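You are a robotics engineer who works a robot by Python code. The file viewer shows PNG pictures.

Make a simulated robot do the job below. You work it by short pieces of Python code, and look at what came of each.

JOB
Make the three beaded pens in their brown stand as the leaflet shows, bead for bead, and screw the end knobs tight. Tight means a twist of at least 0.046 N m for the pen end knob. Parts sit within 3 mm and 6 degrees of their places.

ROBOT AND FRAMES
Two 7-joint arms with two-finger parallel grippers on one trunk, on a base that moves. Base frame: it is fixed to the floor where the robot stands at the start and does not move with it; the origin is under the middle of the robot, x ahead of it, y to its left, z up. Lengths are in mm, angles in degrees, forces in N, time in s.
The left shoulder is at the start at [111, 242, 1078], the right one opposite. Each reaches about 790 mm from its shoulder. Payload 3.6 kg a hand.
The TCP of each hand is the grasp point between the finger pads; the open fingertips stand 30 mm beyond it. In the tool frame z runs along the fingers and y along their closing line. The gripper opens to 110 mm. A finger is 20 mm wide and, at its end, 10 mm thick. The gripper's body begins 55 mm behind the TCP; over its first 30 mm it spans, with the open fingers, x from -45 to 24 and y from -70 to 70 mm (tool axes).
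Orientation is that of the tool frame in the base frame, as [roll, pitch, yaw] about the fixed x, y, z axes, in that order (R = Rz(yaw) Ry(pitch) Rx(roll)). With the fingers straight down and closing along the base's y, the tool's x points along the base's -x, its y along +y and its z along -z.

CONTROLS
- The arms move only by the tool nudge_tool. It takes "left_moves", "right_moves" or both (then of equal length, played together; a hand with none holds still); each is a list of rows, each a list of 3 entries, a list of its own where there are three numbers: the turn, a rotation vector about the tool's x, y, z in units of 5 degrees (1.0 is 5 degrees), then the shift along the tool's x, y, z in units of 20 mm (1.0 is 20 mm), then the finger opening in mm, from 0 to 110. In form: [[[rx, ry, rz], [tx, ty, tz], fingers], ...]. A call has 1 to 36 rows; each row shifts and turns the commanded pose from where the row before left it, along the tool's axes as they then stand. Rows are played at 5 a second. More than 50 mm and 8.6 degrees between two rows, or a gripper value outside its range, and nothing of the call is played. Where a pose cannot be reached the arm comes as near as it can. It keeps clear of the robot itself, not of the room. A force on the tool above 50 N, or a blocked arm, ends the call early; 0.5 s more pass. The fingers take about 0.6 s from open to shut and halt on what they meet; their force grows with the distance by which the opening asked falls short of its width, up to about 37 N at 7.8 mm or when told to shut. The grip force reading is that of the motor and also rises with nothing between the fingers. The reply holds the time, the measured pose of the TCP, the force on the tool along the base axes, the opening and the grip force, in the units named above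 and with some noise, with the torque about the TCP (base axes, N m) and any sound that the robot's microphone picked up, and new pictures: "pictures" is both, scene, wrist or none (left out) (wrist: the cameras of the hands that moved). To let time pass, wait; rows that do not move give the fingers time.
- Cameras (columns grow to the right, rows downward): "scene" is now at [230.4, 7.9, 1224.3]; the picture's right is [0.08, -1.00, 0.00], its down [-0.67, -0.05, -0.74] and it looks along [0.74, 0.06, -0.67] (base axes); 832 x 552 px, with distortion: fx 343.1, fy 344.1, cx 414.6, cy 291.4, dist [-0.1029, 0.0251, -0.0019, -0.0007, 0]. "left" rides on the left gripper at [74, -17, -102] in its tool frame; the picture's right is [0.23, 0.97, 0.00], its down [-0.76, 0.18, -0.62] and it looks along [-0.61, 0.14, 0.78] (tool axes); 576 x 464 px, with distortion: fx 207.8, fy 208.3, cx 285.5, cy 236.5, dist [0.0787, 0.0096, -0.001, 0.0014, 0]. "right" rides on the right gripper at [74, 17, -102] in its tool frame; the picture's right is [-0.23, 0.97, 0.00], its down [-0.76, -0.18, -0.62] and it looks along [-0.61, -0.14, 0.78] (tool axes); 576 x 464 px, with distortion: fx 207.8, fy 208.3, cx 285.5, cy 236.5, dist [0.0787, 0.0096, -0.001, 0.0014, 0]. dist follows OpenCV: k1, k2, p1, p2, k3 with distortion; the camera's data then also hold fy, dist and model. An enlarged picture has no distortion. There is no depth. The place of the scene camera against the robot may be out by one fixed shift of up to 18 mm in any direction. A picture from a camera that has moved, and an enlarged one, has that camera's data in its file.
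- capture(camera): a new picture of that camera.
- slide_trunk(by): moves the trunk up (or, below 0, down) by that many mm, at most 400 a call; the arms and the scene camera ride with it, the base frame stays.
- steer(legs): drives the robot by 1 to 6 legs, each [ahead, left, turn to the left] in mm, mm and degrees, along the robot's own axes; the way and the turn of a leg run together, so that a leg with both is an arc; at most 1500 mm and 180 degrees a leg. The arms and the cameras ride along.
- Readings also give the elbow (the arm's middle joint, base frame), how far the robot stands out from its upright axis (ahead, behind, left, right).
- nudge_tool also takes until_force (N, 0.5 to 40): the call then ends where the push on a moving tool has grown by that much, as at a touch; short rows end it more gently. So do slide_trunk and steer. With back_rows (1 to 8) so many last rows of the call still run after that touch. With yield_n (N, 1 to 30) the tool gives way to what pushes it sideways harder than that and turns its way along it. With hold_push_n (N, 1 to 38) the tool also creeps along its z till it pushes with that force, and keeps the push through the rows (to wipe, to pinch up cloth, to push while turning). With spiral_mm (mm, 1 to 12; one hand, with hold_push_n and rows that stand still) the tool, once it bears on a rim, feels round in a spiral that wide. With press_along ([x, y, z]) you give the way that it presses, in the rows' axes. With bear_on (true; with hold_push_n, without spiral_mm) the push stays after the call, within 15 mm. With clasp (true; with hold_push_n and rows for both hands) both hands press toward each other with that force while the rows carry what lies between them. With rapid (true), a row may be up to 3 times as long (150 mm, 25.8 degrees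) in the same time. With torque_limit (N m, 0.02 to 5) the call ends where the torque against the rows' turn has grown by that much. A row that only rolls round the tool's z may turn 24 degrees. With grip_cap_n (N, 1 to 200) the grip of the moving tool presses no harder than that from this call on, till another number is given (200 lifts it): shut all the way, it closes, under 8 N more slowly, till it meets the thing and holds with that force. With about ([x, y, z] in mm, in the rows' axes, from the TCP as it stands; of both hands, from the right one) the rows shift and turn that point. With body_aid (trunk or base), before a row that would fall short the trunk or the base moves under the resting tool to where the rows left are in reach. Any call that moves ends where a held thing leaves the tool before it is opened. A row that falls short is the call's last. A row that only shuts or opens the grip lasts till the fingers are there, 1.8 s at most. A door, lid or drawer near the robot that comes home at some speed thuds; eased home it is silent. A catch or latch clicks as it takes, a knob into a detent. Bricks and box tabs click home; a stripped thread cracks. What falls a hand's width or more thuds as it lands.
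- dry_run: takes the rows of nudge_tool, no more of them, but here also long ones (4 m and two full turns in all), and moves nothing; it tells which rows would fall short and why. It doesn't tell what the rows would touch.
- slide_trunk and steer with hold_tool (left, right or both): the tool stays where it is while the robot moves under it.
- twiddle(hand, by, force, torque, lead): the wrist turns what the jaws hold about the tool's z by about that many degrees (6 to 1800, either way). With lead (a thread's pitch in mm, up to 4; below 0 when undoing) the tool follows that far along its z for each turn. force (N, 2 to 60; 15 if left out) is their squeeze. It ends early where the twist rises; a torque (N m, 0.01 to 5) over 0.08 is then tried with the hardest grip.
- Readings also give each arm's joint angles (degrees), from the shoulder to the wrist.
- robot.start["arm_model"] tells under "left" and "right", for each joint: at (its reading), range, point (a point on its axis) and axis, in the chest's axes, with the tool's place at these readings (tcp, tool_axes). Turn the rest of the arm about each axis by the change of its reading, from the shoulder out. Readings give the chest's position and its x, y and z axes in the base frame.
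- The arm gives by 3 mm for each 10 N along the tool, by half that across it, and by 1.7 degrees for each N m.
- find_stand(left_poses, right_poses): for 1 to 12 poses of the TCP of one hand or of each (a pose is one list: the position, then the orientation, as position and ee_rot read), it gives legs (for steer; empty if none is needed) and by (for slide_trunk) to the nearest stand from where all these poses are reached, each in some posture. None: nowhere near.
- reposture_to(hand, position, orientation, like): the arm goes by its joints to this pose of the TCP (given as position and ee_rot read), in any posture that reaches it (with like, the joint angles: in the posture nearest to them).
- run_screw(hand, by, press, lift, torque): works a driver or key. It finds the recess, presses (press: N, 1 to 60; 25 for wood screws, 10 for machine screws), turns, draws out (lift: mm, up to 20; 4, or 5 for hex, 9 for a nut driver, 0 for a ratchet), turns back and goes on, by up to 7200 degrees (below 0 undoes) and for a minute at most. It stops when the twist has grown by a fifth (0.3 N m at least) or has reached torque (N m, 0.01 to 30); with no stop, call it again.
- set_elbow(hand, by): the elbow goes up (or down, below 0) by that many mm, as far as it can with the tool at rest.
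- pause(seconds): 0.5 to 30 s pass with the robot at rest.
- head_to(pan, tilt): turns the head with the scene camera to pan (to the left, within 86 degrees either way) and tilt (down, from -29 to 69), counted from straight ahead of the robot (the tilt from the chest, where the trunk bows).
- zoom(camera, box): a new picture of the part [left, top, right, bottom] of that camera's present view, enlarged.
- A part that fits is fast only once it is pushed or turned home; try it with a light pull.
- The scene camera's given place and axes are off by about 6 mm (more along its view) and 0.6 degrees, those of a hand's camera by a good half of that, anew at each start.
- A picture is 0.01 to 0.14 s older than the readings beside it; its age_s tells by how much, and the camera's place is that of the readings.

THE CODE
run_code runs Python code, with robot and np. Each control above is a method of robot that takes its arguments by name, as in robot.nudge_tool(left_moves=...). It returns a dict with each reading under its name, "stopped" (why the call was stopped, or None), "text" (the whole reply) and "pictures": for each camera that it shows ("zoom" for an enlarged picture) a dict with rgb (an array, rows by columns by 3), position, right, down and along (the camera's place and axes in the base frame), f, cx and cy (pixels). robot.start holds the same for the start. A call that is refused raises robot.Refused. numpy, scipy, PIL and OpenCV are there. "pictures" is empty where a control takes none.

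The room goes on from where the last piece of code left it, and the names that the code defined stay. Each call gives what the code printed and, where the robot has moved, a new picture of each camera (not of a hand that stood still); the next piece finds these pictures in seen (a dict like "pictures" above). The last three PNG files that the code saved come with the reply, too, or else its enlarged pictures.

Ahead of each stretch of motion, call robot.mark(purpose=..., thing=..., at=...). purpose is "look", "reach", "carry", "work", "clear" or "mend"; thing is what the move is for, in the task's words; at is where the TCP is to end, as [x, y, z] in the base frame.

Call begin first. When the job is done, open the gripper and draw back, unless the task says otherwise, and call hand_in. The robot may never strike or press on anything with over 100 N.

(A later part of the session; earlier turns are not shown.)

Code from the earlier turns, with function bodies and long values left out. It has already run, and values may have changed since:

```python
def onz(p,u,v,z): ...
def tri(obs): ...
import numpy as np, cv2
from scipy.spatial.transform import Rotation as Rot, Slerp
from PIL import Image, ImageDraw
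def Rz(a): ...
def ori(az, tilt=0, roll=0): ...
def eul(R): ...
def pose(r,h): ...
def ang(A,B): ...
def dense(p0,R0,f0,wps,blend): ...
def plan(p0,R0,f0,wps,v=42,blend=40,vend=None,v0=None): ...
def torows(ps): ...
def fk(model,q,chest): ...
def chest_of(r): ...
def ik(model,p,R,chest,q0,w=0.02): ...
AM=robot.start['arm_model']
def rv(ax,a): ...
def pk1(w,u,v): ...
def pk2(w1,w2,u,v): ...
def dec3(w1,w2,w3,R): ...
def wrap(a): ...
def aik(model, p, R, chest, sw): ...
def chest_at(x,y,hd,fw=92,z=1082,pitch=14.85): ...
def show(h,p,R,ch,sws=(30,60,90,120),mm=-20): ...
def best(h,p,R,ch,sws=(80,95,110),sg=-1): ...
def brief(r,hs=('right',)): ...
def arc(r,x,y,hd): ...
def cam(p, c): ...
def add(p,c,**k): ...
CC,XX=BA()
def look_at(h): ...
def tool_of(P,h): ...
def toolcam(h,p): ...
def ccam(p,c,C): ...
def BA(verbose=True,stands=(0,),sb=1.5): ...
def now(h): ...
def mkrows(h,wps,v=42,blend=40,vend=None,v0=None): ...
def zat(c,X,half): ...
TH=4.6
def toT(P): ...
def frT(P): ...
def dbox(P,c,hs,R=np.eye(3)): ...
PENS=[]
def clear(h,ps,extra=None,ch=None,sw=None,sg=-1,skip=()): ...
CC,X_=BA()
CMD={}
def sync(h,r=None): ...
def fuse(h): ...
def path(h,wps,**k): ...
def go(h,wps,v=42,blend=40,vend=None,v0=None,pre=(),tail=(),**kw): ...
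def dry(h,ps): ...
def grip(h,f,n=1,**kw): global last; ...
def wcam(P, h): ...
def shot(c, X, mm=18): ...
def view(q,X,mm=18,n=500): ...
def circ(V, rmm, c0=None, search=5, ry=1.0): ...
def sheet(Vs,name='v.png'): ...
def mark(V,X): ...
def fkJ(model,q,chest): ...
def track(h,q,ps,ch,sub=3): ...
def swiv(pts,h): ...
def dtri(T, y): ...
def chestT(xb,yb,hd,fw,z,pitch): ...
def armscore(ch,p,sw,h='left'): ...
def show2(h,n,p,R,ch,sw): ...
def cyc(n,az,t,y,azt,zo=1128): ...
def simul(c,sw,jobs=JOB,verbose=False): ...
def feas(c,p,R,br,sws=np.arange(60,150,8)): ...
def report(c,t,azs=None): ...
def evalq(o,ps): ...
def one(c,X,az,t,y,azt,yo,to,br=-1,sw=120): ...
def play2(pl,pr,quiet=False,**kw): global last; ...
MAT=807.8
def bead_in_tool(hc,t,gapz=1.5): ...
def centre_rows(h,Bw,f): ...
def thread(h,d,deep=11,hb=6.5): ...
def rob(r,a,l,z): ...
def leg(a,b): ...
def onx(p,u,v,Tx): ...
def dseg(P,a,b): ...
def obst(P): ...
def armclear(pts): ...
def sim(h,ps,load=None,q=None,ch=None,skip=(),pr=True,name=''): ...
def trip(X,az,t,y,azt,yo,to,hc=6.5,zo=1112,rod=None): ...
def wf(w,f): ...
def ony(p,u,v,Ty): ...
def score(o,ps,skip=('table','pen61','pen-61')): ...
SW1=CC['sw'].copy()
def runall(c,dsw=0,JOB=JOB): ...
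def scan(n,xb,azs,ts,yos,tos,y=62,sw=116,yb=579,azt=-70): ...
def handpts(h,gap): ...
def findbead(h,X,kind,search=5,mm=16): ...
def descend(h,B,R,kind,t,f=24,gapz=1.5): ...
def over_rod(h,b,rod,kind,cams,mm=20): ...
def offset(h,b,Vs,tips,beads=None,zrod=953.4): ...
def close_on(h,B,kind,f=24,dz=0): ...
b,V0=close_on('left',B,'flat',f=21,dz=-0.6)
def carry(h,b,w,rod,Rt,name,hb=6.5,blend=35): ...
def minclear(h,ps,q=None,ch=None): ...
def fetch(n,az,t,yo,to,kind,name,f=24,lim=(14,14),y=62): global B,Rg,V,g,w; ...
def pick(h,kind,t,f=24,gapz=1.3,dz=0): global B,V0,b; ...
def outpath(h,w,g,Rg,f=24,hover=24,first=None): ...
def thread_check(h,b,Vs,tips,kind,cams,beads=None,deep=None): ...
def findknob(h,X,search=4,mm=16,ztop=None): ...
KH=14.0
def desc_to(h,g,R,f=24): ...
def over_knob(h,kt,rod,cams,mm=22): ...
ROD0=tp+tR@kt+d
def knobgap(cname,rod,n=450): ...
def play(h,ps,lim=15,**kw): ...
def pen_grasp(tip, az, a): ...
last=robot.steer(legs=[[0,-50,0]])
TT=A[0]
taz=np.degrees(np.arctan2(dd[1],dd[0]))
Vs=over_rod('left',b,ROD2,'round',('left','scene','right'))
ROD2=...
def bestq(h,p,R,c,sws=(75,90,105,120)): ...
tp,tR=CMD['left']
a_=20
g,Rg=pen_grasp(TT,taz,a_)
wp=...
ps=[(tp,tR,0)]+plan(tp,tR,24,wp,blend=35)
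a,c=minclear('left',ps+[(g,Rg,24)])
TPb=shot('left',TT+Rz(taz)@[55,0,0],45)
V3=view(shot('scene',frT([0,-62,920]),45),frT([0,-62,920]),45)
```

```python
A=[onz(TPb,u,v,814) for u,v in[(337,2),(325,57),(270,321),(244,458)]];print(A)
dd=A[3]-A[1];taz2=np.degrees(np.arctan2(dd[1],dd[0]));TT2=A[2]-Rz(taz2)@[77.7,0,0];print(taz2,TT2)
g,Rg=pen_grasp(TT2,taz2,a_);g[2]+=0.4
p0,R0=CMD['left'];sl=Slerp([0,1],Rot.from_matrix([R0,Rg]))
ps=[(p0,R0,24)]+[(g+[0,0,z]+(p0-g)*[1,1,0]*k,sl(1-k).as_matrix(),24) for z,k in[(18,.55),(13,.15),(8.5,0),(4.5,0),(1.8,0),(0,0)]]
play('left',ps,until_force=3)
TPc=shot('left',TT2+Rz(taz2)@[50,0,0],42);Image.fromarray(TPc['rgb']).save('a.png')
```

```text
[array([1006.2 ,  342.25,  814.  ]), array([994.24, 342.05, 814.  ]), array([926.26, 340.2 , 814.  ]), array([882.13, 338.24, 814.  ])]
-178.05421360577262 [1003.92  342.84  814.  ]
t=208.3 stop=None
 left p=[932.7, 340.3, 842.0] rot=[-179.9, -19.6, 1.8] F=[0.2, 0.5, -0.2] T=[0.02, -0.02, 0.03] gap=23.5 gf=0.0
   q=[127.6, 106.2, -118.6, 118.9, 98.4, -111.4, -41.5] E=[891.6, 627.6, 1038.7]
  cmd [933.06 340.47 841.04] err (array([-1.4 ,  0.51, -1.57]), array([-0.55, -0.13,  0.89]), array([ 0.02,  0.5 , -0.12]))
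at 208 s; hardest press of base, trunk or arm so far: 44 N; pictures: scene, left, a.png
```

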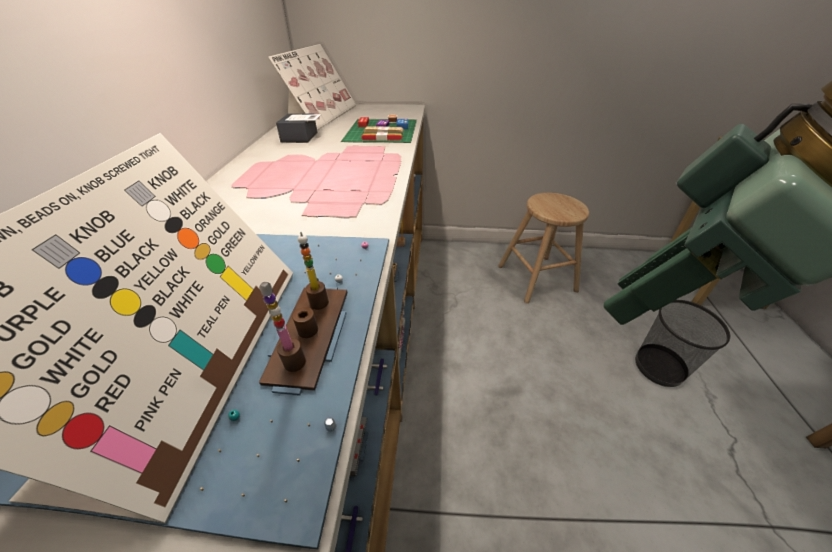

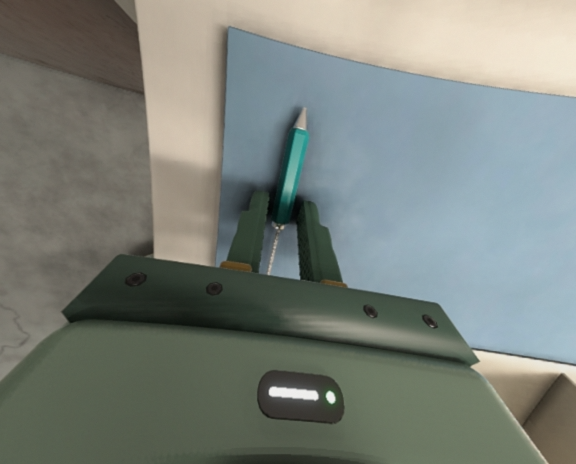

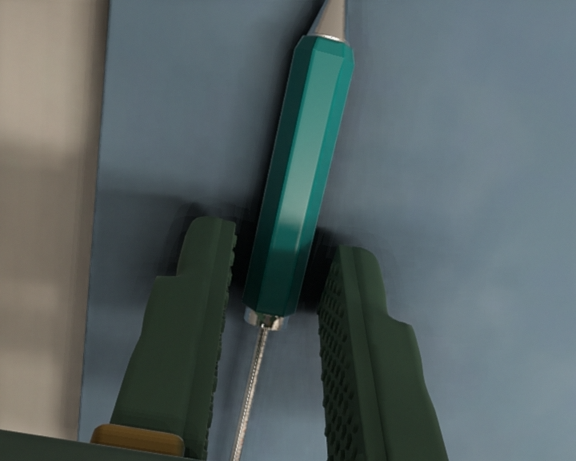

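```python
tp,tR=CMD['left']
A=[onz(TPc,u,v,814) for u,v in[(327,39),(265,325),(236,458)]];print([tR.T@(x-tp) for x in A])
offy=np.mean([(tR.T@(x-tp))[1] for x in A[:2]])*0.3+(tR.T@(A[1]-tp))[1]*0.7
p1=tp+tR@[0,offy,0]+Rz(taz2)@[-1.5,0,-0.3]
play('left',[(tp,tR,24),(p1,tR,24),(p1,tR,0)],grip_cap_n=25)
TPd=shot('left',TT2+Rz(taz2)@[42,0,0],48);Image.fromarray(TPd['rgb']).save('a.png')
```

```text
[array([49.8 , -0.35, 46.79]), array([-13.8 ,  -0.52,  23.77]), array([-50.48,  -0.67,  10.49])]
t=209.5 stop=None
 left p=[934.4, 340.5, 840.5] rot=[-179.9, -19.6, 1.8] F=[0.1, -0.5, 0.5] T=[-0.01, 0.0, 0.02] gap=12.6 gf=22.8
   q=[127.5, 106.4, -118.5, 118.7, 98.3, -111.2, -42.0] E=[890.1, 624.4, 1040.9]
  cmd [934.46 341.   840.56] err (array([-0.67,  0.3 , -1.57]), array([-0.14, -0.52, -0.24]), array([ 0.12,  0.35, -0.02]))
at 210 s; hardest press of base, trunk or arm so far: 44 N; pictures: scene, left, a.png
```

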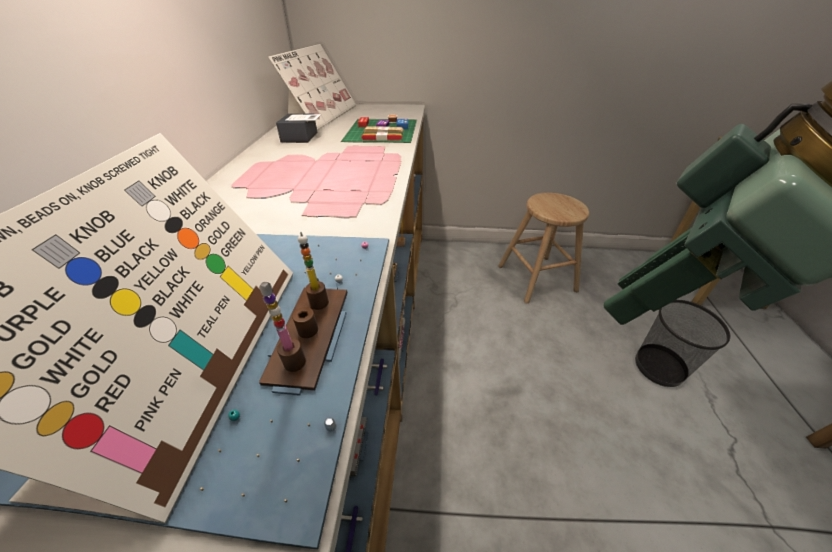

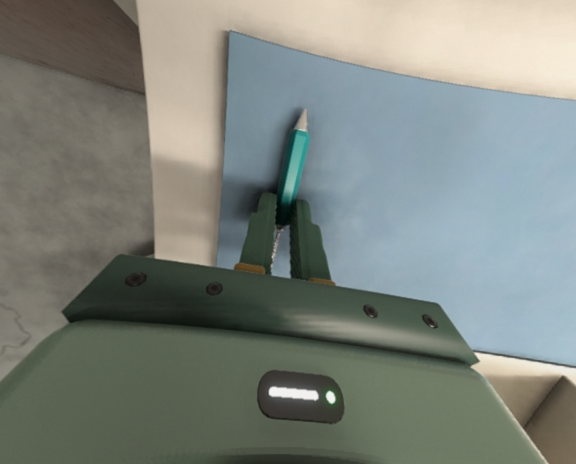

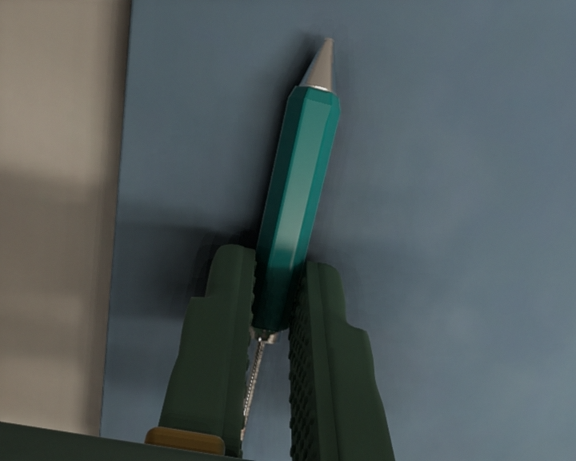

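```python
tp,tR=CMD['left']
tipT=tR.T@(onz(TPd,330,39,814)-tp);endT=tR.T@(onz(TPd,264,340,814)-tp)
uT=(endT-tipT)/np.linalg.norm(endT-tipT);aa=np.degrees(np.arctan2(-uT[2],-uT[0]));print(tipT,endT,uT,aa,np.linalg.norm(endT-tipT))
penpts=np.array([tipT+uT*s for s in np.linspace(0,136,8)])
hd=last['robot x, y, heading'][2]
LP=rob(last,420,200,1080);RP_=ori(hd-42,50)
wp=[(tp+[2,0,30],ori(taz2,-16),0),(tp+[12,-50,140],ori(taz2+10,-2),0),(frT([350,70,1150]),ori(-145,8),0),(frT([130,80,1165]),ori(-130,22),0),(LP,RP_,0)]
ps=path('left',wp,blend=35);o=sim('left',ps,penpts,skip=());print(dry('left',ps))
qT=o[-1][0]
F2=frT([-400,-190,0]);c2_=chestT(-400,-190,30,92,1082,14.85);print(F2)
pF,RF,_=fk(AM['left'],qT,c2_);print(toT(pF))
H1=np.array([584.6,79.0,852]);Ri=ori(TH-30,90-aa);Tpre=H1+[0,0,12]-Ri@tipT
wi=[(Tpre+Rz(TH-30)@[-70,0,50],Ri,0),(Tpre+[0,0,22],Ri,0),(Tpre,Ri,0),(Tpre-[0,0,48],Ri,0)]
o=sim('left',plan(pF,RF,12,[(a,b,13) for a,b,c in wi],blend=25),penpts,q=qT,ch=c2_)
```

```text
[60.17  0.83 49.94] [-14.75   0.65  22.92] [-0.94 -0.   -0.34] 19.830367021728595 79.6433214249209
 left 20 rows; arm {'leaf': 34} err 16.3 sw 86 [158, 79, -112, 144, 115, -64, 46] {'load-leaf': (16.7, 12), 'hand-table': (19.4, 0), 'load-table': (21.5, 0), 'wrist-leaf': (27.7, 0)}
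left hand would fall short: row 9, 10, 19, 20 (row 9: joint 5 at its end (1 is at the shoulder); short by 13.0 mm and 1.0 degrees; another posture of the arm reaches the last pose; with body_aid the robot looks for a place from which the rows are in reach)
[ 199.43 -142.07    0.  ]
[-137.52  195.1  1080.54]
 left 10 rows; arm {} err 28.3 sw 88 [87, 41, -101, 136, 11, -45, 86] {'load-stand': (-15.4, 9), 'load-table': (8.2, 9), 'hand-stand': (17.0, 9), 'hand-pen61': (21.0, 6), 'hand-table': (29.8, 9), 'hand-pen-61': (36.7, 7)}
at 210 s; hardest press of base, trunk or arm so far: 44 N; pictures: scene
```

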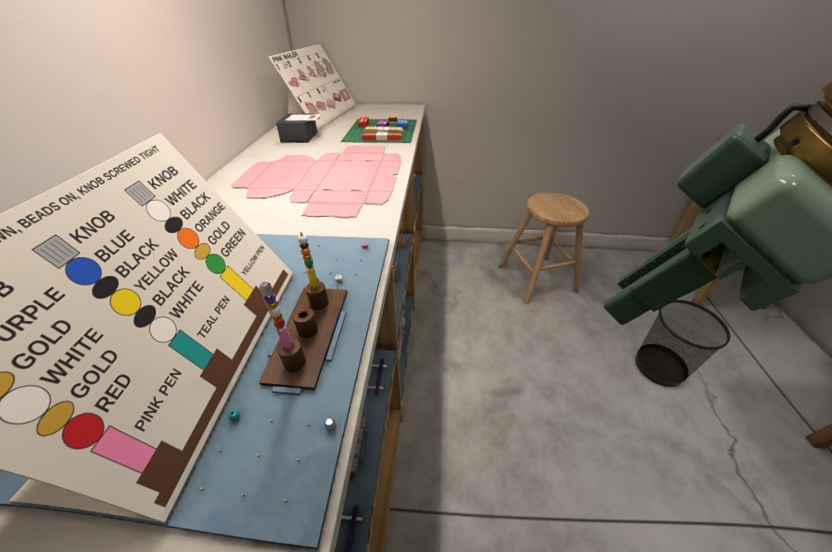

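```python
LP=rob(last,490,140,1090);RP_=ori(hd-48,55)
wp=[(tp+[2,0,30],ori(taz2,-16),0),(tp+[12,-55,140],ori(taz2+16,0),0),(frT([350,80,1150]),ori(-122,16),0),(frT([130,60,1180]),ori(-122,28),0),(LP,RP_,0)]
ps=path('left',wp,blend=35);o=sim('left',ps,penpts,skip=());print(dry('left',ps))
qT=o[-1][0];pF,RF,_=fk(AM['left'],qT,c2_);print(toT(pF),toT(LP))
wi=[(Tpre+[0,0,95],Ri,0),(Tpre,Ri,0),(Tpre-[0,0,48],Ri,0)]
o=sim('left',plan(pF,RF,12,[(a,b,13) for a,b,c in wi],blend=25),penpts,q=qT,ch=c2_)
```

```text
left 21 rows; arm {'leaf': 17} err 0.0 sw 85 [122, 64, -82, 131, 105, -60, 44] {'hand-table': (20.0, 0), 'load-leaf': (21.7, 12), 'load-table': (22.0, 0), 'wrist-leaf': (27.9, 0)}
every row is in reach
[ -46.9   178.18 1090.66] [ -57.02   90.85 1090.  ]
 left 10 rows; arm {} err 0.0 sw 79 [76, 42, -89, 136, 19, -46, 72] {'load-stand': (-15.4, 9), 'load-table': (8.2, 9), 'hand-stand': (17.0, 9), 'load-pen61': (19.5, 3), 'hand-pen61': (21.3, 7), 'hand-table': (29.8, 9), 'hand-pen-61': (36.7, 7)}
at 210 s; hardest press of base, trunk or arm so far: 44 N; pictures: scene
```

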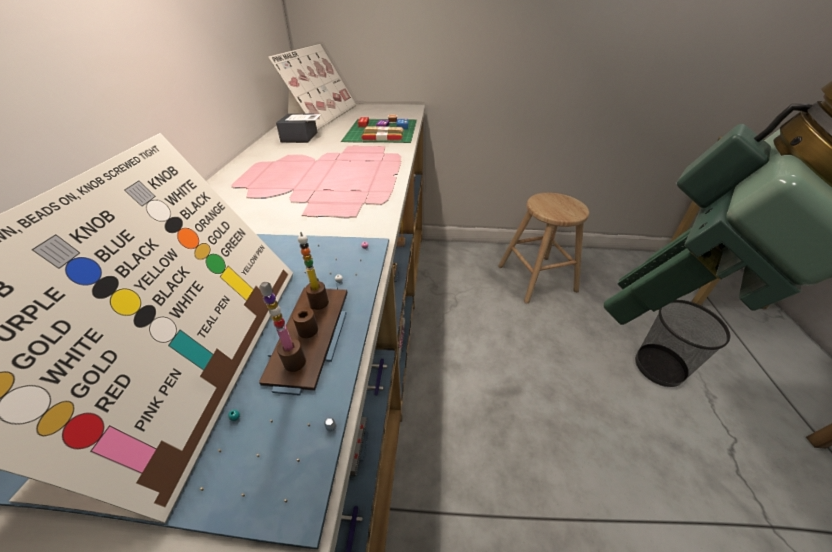

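```python
LP=rob(last,490,130,1150);RP_=ori(hd-42,45)
wp=[(tp+[2,0,30],ori(taz2,-16),0),(tp+[12,-55,140],ori(taz2+16,0),0),(frT([350,80,1168]),ori(-122,16),0),(frT([130,60,1195]),ori(-122,28),0),(LP,RP_,0)]
ps=path('left',wp,blend=35);o=sim('left',ps,penpts,skip=());print(dry('left',ps));print([round(min(armclear(x[1]).values())) for x in o])
qT=o[-1][0];pF,RF,_=fk(AM['left'],qT,c2_)
o2=sim('left',plan(pF,RF,12,[(a,b,13) for a,b,c in wi],blend=25),penpts,q=qT,ch=c2_)
a0=last['robot x, y, heading'];m1=(130,470,-35);m2=(F2[0]-25,F2[1]-2,TH+30)
legs=[leg(a0,m1),leg(m1,m2)];print(legs)
for st,L1 in((a0,legs[0]),(m1,legs[1])):
  for t_ in np.linspace(0,1,6):
    th=np.radians(L1[2]*t_);s=np.array([st[0],st[1],0])+Rz(st[2]+L1[2]*t_/2)@np.array([L1[0],L1[1],0])*t_*np.sinc(th/2/np.pi)
    c=chest_at(s[0],s[1],st[2]+L1[2]*t_);r=[]
    for h,q in(('left',qT),('right',last['right_joint angles'])):
        p,R,pts=fk(AM[h],q,c);r.append((round(min(armclear(pts).values())),clear(h,[(p,R,24)],penpts if h=='left' else None)))
    T_=toT(s);print(np.round(T_[:2]),round(st[2]+L1[2]*t_),round(np.hypot(min(T_[0]+104,0),max(T_[1]-325,0))),r)
```

```text
left 21 rows; arm {'leaf': 34} err 0.0 sw 88 [135, 53, -82, 121, 122, -81, 56] {'hand-table': (19.9, 0), 'load-table': (21.9, 0), 'wrist-leaf': (27.9, 0), 'load-leaf': (37.6, 12)}
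every row is in reach
[34, 43, 67, 78, 94, 102, 92, 82, 75, 74, 75, 74, 72, 69, 66, 63, 59, 54, 49, 47, 45]
 left 11 rows; arm {} err 0.0 sw 78 [76, 42, -89, 136, 19, -46, 72] {'load-stand': (-15.4, 10), 'load-table': (8.2, 10), 'hand-stand': (17.0, 10), 'hand-pen61': (21.3, 8), 'hand-table': (29.8, 10), 'load-pen61': (32.7, 4), 'hand-pen-61': (36.7, 7)}
[[47.12447167503426, -278.58109489933327, 50.599999999999994], [49.5609592695369, -653.3444856255556, 69.6]]
[-195.  581.] -86 272 [(45, {}), (396, {})]
[-250.  567.] -75 283 [(83, {}), (406, {})]
[-301.  544.] -65 295 [(121, {}), (416, {})]
[-348.  512.] -55 307 [(163, {}), (424, {})]
[-388.  472.] -45 319 [(202, {}), (421, {})]
[-420.  426.] -35 332 [(237, {}), (405, {})]
[-420.  426.] -35 332 [(237, {}), (405, {})]
[-482.  311.] -21 378 [(283, {}), (390, {})]
[-515.  184.] -7 411 [(318, {}), (349, {})]
[-516.   53.] 7 412 [(345, {}), (299, {})]
[-485.  -74.] 21 381 [(377, {}), (263, {})]
[-425. -190.] 35 321 [(383, {}), (212, {})]
at 210 s; hardest press of base, trunk or arm so far: 44 N; pictures: scene
```

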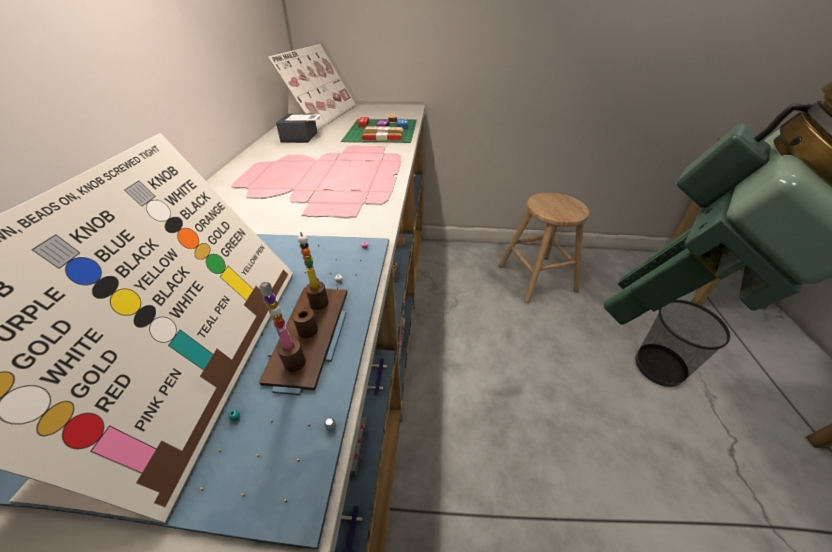

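```python
Pn=dict(seen['scene']);Pn['st']=2;Pn=ccam(Pn,'s',CC)
print('bin',onz(Pn,660,368,0),'stool',onz(Pn,527,302,0),onz(Pn,580,290,0),'leg',onz(Pn,815,443,0))
robot.mark(purpose='carry',thing='teal pen',at=(Tpre-[0,0,48]).tolist())
play('left',ps,lim=25)
assert not last['stopped'] and last['left_finger_gap']>11.5
a0=last['robot x, y, heading'];m1=(115,490,-35);m2=(F2[0],F2[1],TH+30)
last=robot.steer(legs=[leg(a0,m1),leg(m1,m2)]);brief(last,('left','right'));print(last['robot x, y, heading'],[l for l in last['text'].split('\n') if 'lean' in l])
STAND=3;sync('left');sync('right');CC['sw']=SW1.copy()
```

```text
bin [-574.07 -589.8     0.  ] stool [  -8.83 -937.37    0.  ] [ -309.12 -1075.18     0.  ] leg [-1060.24  -299.67     0.  ]
t=214.2 stop=None
 left p=[507.3, 163.1, 1150.5] rot=[179.7, 45.1, 52.2] F=[-0.1, 1.0, -0.3] T=[0.01, 0.01, 0.01] gap=12.5 gf=22.8
   q=[137.2, 53.3, -85.3, 120.6, 122.2, -78.6, 54.7] E=[835.9, 395.6, 1196.3]
  cmd [ 508.48  164.45 1150.12] err (array([-1.74, -0.19,  0.67]), array([-1.51, -1.52,  0.5 ]), array([-0.14, -0.1 , -0.05]))
t=220.6 stop=None
 left p=[532.2, 244.8, 1150.8] rot=[179.6, 45.0, 172.6] F=[0.1, 0.0, -0.4] T=[0.04, 0.0, -0.02] gap=12.5 gf=22.7
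   q=[137.2, 53.3, -85.3, 120.7, 122.2, -78.7, 54.7] E=[169.1, 410.6, 1192.6]
 right p=[641.2, -18.5, 1067.4] rot=[180.0, 25.2, -93.5] F=[0.2, -0.3, 0.1] T=[0.01, 0.02, 0.01] gap=24.4 gf=0.0
   q=[123.7, 54.1, -76.5, 128.5, 136.2, -98.8, 57.1] E=[722.5, -363.7, 1154.6]
[201.1, -140.3, 34.8] []
at 221 s; hardest press of base, trunk or arm so far: 44 N; pictures: scene, right, left
```

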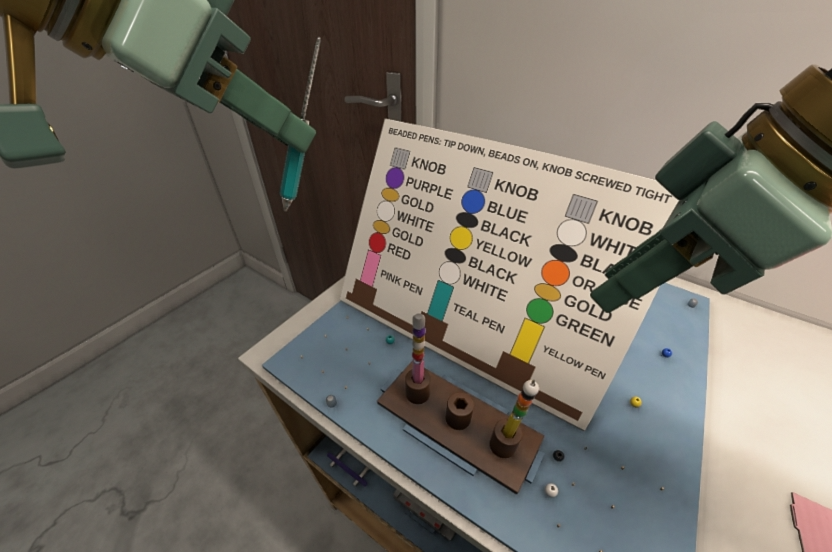

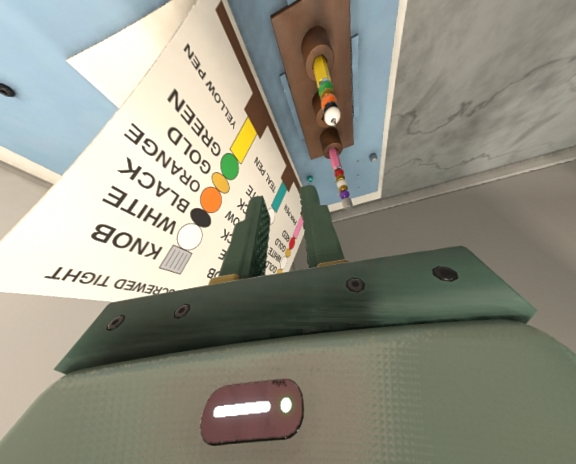

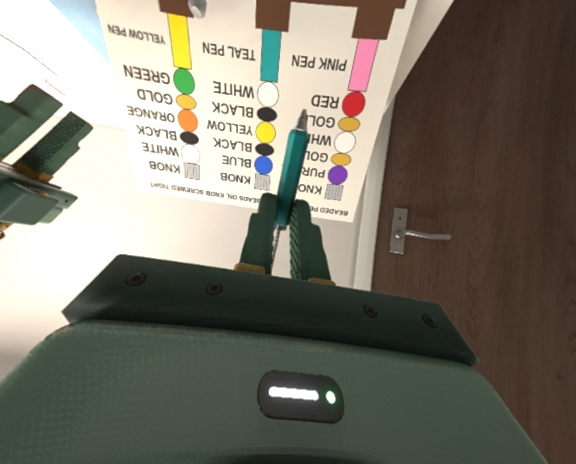

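```python
import inspect
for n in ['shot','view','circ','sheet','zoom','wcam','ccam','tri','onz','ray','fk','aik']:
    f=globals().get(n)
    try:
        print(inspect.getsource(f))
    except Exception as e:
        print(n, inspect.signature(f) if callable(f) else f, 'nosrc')
from PIL import Image
for k in ['scene','left','right']:
    r=robot.capture(camera=k); Image.fromarray(r['pictures'][k]['rgb']).save(k+'.png')
```

```text
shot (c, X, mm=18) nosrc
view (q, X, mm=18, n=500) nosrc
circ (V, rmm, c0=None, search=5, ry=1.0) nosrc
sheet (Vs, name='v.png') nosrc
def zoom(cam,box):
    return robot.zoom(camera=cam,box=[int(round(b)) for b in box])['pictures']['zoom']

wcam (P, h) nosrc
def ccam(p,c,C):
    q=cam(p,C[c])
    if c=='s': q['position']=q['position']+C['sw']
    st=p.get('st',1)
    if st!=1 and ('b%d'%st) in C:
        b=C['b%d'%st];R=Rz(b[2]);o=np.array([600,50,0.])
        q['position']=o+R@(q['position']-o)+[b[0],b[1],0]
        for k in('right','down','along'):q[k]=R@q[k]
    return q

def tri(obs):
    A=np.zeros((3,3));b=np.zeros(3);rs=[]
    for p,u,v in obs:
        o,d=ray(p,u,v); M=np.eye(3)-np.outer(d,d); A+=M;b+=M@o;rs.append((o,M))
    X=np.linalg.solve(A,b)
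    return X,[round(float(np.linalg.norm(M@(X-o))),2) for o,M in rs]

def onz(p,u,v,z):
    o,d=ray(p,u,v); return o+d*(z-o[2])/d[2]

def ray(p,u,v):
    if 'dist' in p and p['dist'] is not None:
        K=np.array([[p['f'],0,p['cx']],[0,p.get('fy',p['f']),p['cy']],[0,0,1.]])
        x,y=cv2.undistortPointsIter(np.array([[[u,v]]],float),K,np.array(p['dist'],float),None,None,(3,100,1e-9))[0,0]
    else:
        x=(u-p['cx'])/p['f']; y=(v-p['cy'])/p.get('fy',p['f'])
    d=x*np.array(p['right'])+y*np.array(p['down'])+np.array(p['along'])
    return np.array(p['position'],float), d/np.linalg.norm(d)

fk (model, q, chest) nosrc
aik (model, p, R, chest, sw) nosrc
at 221 s; hardest press of base, trunk or arm so far: 44 N; pictures: scene.png, left.png, right.png
```

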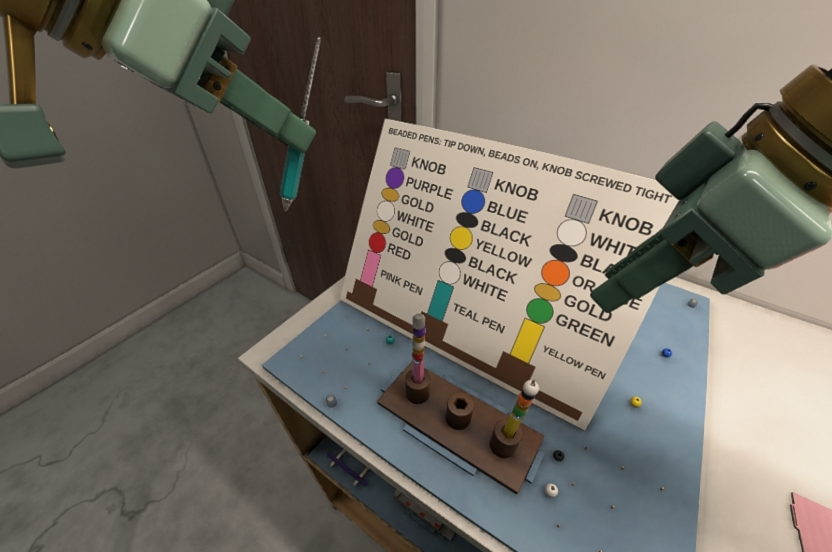

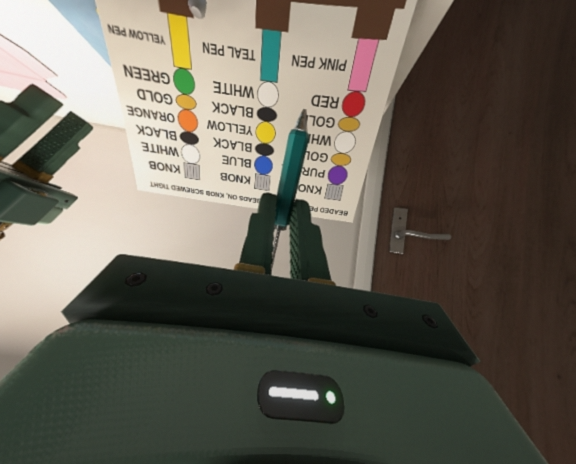

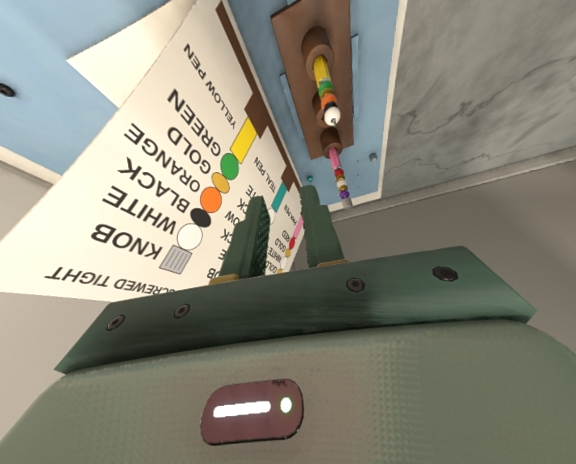

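```python
ps=path('left',wi[:2],vend=6,blend=45)
print(len(ps)); sim('left',ps,penpts)
robot.mark(purpose='carry',thing='teal pen',at=wi[2][0].tolist())
r=play('left',ps)
tp,tR=CMD['left'];tipW=tp+tR@tipT;print(tipW)
Vs=[]
for k in['left','scene','right']:
    M=(tipW+H1)/2;V=view(shot(k,M,22),M,22);mark(V,tipW);mark(V,H1);Vs.append(V)
sheet(Vs)
```

```text
11
 left 10 rows; arm {} err 0.0 sw 82 [86, 43, -90, 141, 28, -50, 76] {'load-stand': (11.0, 9), 'hand-pen61': (27.0, 9), 'load-pen61': (32.4, 4)}
t=222.9 stop=None
 left p=[560.0, 90.0, 938.6] rot=[-179.8, 70.0, 155.0] F=[0.0, 0.0, 0.3] T=[0.01, 0.03, 0.02] gap=12.5 gf=22.9
   q=[85.0, 42.8, -88.7, 140.7, 28.7, -50.4, 74.8] E=[239.5, 406.0, 994.9]
  cmd [559.89  89.94 937.48] err (array([-1.18,  0.82, -1.31]), array([-0.25,  0.35,  1.05]), array([-0.16,  0.04,  0.17]))
[584.23  79.23 863.94]
at 223 s; hardest press of base, trunk or arm so far: 44 N; pictures: scene, left, v.png
```

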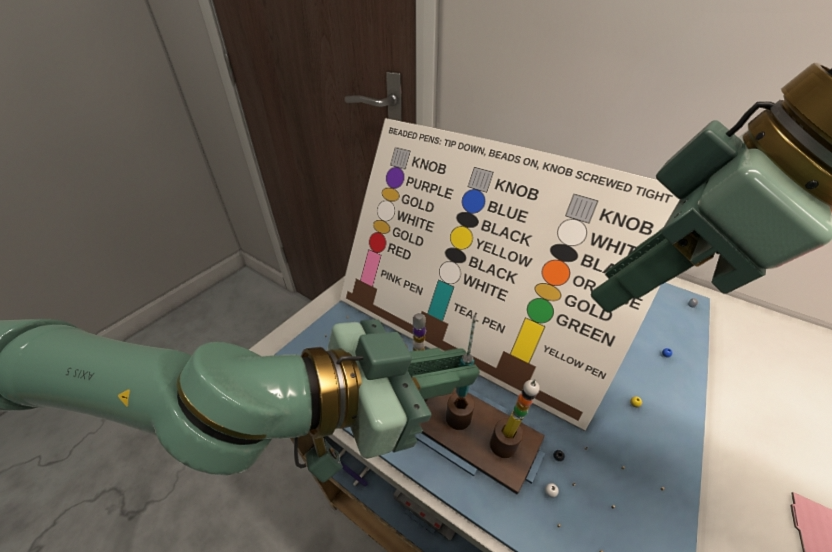

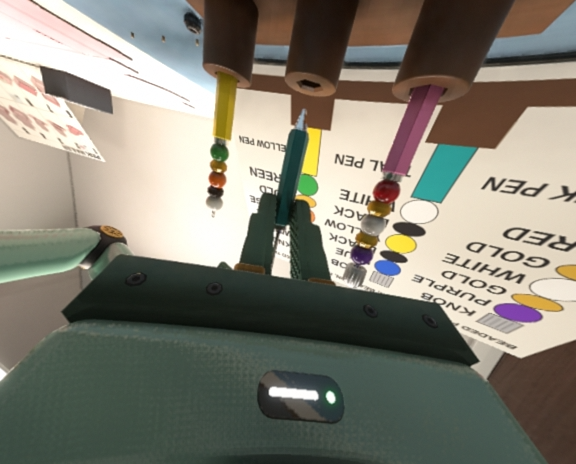

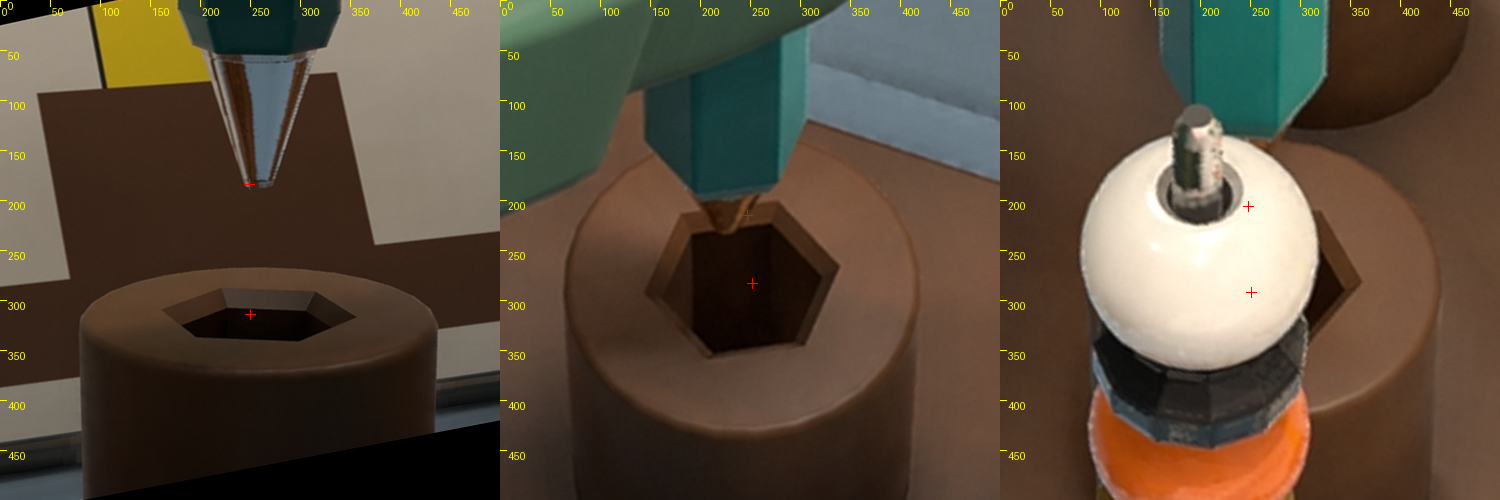

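```python
T1,e1=tri([(Vs[0],258,186),(Vs[1],223,230)]);H2,e2=tri([(Vs[0],258.7,314),(Vs[1],243.2,279.3)])
print(T1,e1,H2,e2,H2-T1)
# hexagon orientation from the scene camera
hv=[(182,212),(279,201),(339,267),(305,345),(209,358),(145,293)]
P=np.array([onz(Vs[1],u,v,852) for u,v in hv]);c=P.mean(0);print([round(np.degrees(np.arctan2(*(p-c)[[1,0]])),1) for p in P],np.linalg.norm(P-c,axis=1))
# pen's verticality
Vs2=[]
for k in['scene','right','left']:
    M=tipW+[0,0,70];V=view(shot(k,M,85),M,85,n=600);
    for z in(0,35,70,105,137):mark(V,tipW+[0,0,z])
    Vs2.append(V)
sheet(Vs2)
```

```text
[581.31  79.93 864.69] [0.49, 0.49] [583.9   79.12 852.56] [0.68, 0.68] [  2.59  -0.8  -12.13]
[np.float64(63.4), np.float64(3.5), np.float64(-56.7), np.float64(-116.0), np.float64(-175.3), np.float64(124.6)] [8.89 8.75 8.64 8.72 8.65 8.85]
at 223 s; hardest press of base, trunk or arm so far: 44 N; pictures: v.png
```

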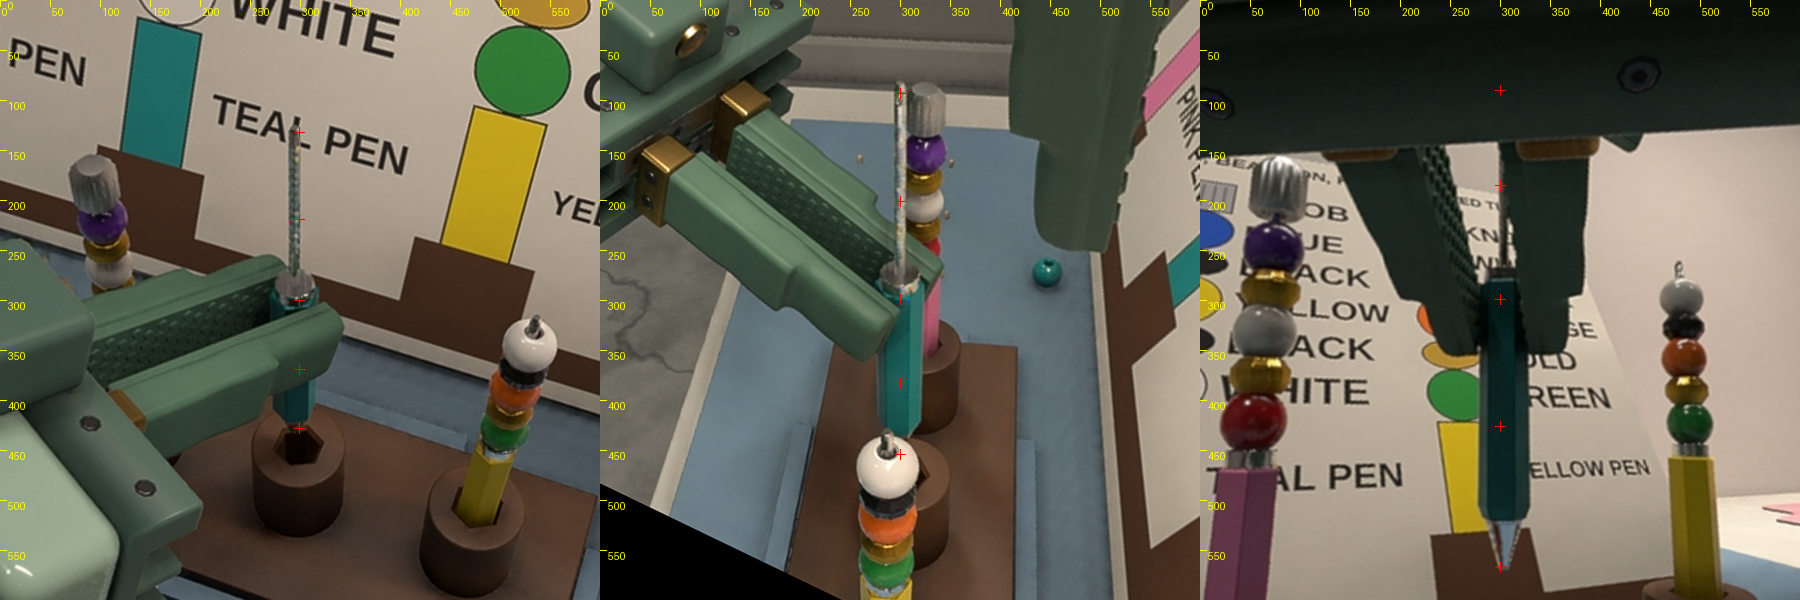

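```python
tp,tR=CMD['left'];d=np.array([1.9,-1.05,0])
ps=[(tp,tR,0)]+[(tp+d+[0,0,-z],tR,0) for z in(5,10,15,20,25,30,35,40,44,47,49,51)]
robot.mark(purpose='carry',thing='teal pen',at=(tp+d-[0,0,48]).tolist())
r=play('left',ps,until_force=5)
print(tp[2]-np.array(r['left_position'])[2] if 'left_position' in r else r['text'])
Vs2=[]
for k in['scene','right','left']:
    M=np.array([585,79,885.]);V=view(shot(k,M,85),M,85,n=600);Vs2.append(V)
sheet(Vs2)
```

```text
t=226.1 stop=stopped in row 12 (left hand): the force on the tool changed by as much as was asked; the commanded pose now lies on the row's line, as far along as the tool got
 left p=[563.0, 89.2, 890.1] rot=[-179.5, 70.3, 155.0] F=[0.5, 0.1, 2.1] T=[-0.07, -0.04, 0.0] gap=12.5 gf=22.6
   q=[76.9, 42.3, -91.0, 136.2, 17.6, -45.4, 73.4] E=[231.2, 397.5, 960.6]
  cmd [562.41  89.29 889.59] err None
47.380727092149414
at 226 s; hardest press of base, trunk or arm so far: 44 N; pictures: scene, left, v.png
```

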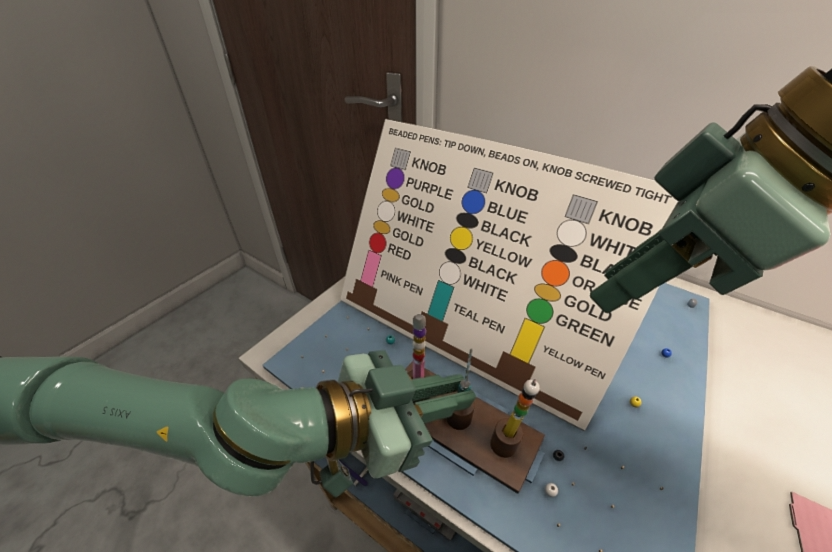

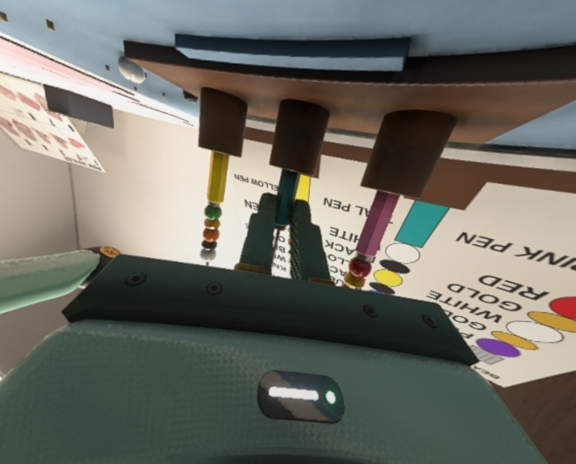

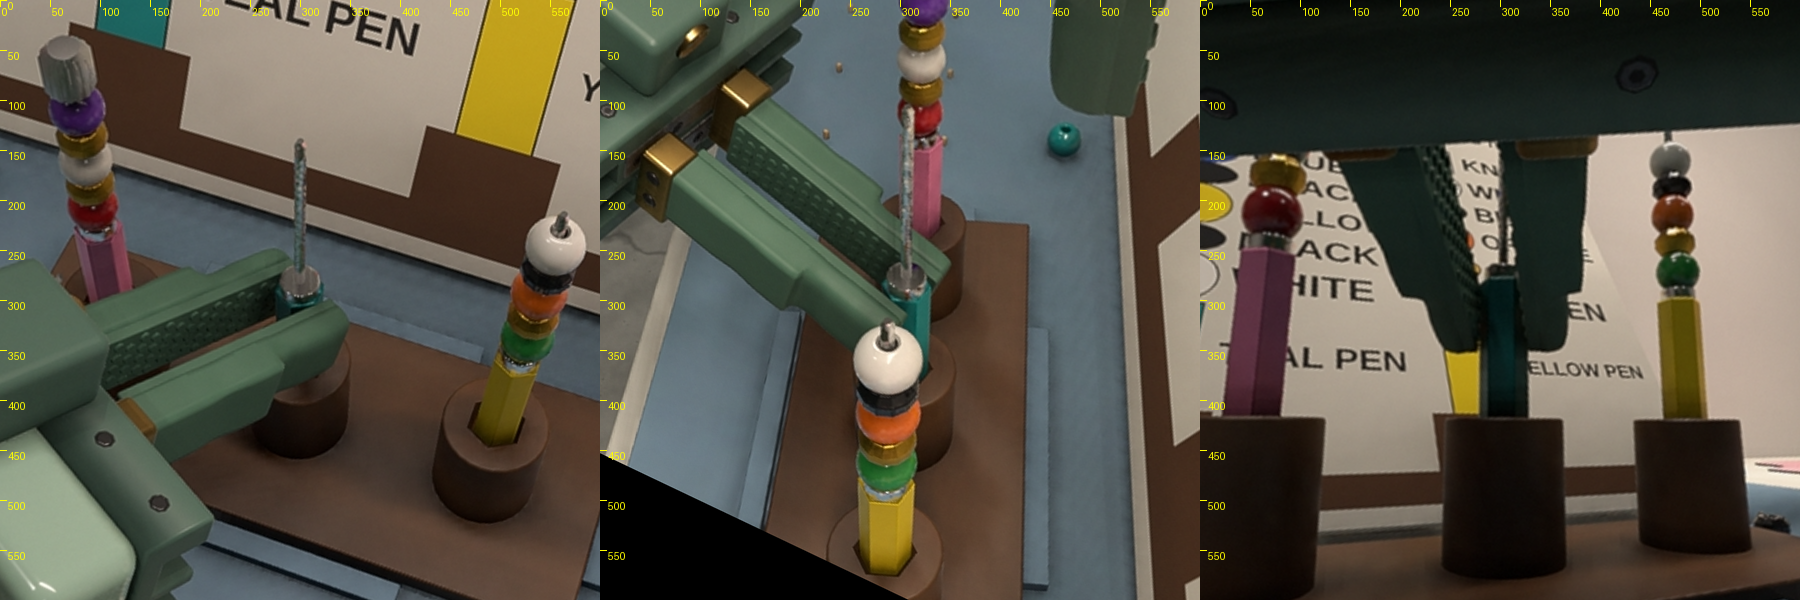

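```python
for h in['left','right']:
    print(h,[j['range'] for j in robot.start['arm_model'][h]['joints']] if 'joints' in robot.start['arm_model'][h] else robot.start['arm_model'][h])
print(last['left_joint angles'],last['right_joint angles'],chest_of(last))
print(ROD0,ROD2,PENS,KH,MAT)
ch=chest_of(last)
import itertools
o=track('left',last['left_joint angles'],[(CMD['left'][0],CMD['left'][1],0),(CMD['left'][0]+[0,0,5],CMD['left'][1],0)],ch)
print(o[0])
V=view(shot('scene',XX['knob'],25),XX['knob'],25);mark(V,np.r_[XX['knob'][:2],MAT+KH])
Vs=[V]
for n in['white','black','yellow','blue','knob2']:
    X=XX[n];V=view(shot('scene',X,25),X,25,n=300);mark(V,X);Vs.append(V)
sheet(Vs)
```

```text
left {'at': [148.42, 52.82, -101.07, 125.39, 163.86, -116.43, 110.51], 'range': [[-66.0, 170.0], [-23.0, 147.0], [-147.0, 147.0], [2.0, 144.0], [-164.0, 164.0], [-164.0, 164.0], [-172.0, 172.0]], 'point': [[19.3, 173.6, 0.1], [19.3, 241.7, 0.1], [48.9, 316.2, 48.4], [134.6, 473.0, 177.3], [178.0, 394.8, 214.2], [233.6, 209.7, 246.1], [247.7, 209.7, 193.0]], 'axis': [[0.0, -1.0, 0.0], [-0.8522, 0.0, 0.5232], [-0.3162, -0.7967, -0.515], [0.7563, 0.1161, -0.6438], [-0.2838, 0.9449, -0.1631], [-0.9129, 0.3024, 0.274], [-0.2575, 0.001, 0.9663]], 'slides': [False, False, False, False, False, False, False], 'tcp': [282.5, 209.6, 62.5], 'tool_axes': [[-0.9663, -0.0019, -0.2575], [-0.0015, 1.0, -0.0015], [0.2575, -0.001, -0.9663]]}
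right {'at': [137.05, 37.41, -97.08, 109.9, -99.6, 114.48, -146.13], 'range': [[-66.0, 170.0], [-23.0, 147.0], [-147.0, 147.0], [2.0, 144.0], [-164.0, 164.0], [-164.0, 164.0], [-172.0, 172.0]], 'point': [[19.3, -173.7, 0.1], [19.3, -241.8, 0.1], [69.9, -298.6, 54.6], [202.6, -408.3, 192.1], [248.9, -329.8, 224.3], [305.0, -144.2, 251.4], [319.1, -144.2, 198.3]], 'axis': [[0.0, -1.0, 0.0], [0.7324, 0.0, -0.6809], [0.5408, -0.6076, 0.5817], [-0.6759, 0.0978, 0.7305], [0.2868, 0.9479, 0.1384], [-0.3387, 0.7188, -0.6072], [0.2559, -0.0002, -0.9667]], 'slides': [False, False, False, False, False, False, False], 'tcp': [353.6, -144.2, 67.7], 'tool_axes': [[-0.9667, -0.0003, -0.2559], [-0.0002, 1.0, -0.0002], [0.2559, -0.0002, -0.9667]]}
[76.9, 42.3, -91.0, 136.2, 17.6, -45.4, 73.4] [123.6, 54.1, -76.6, 128.5, 136.1, -98.7, 57.1] (array([ 278.6,  -92.1, 1085.7]), array([[ 0.79, -0.57,  0.21],
       [ 0.55,  0.82,  0.15],
       [-0.25,  0.  ,  0.97]]))
[580.25 141.17 953.43] [591.21  14.14 952.35] [61.8, -61.8] 14.0 807.8
(array([ 77.59,  42.61, -90.99, 136.35,  18.25, -45.04,  73.23]), array([[ 194.78,   61.07, 1080.89],
       [ 155.88,  116.97, 1080.89],
       [ 170.13,  203.98, 1049.52],
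       [ 229.48,  399.42,  966.88],
       [ 299.5 ,  333.72,  955.04],
       [ 400.97,  166.2 ,  958.77],
       [ 447.63,  143.97,  940.16]]), np.float64(5.069313845104504e-06))
Traceback (most recent call last):
  File "code126", line 13, in <module>
    sheet(Vs)
    ~~~~~^^^^
ValueError: all the input array dimensions except for the concatenation axis must match exactly, but along dimension 0, the array at index 0 has size 500 and the array at index 1 has size 300
at 226 s; hardest press of base, trunk or arm so far: 44 N; pictures: 736_zoom.png, 738_zoom.png, 740_zoom.png
```

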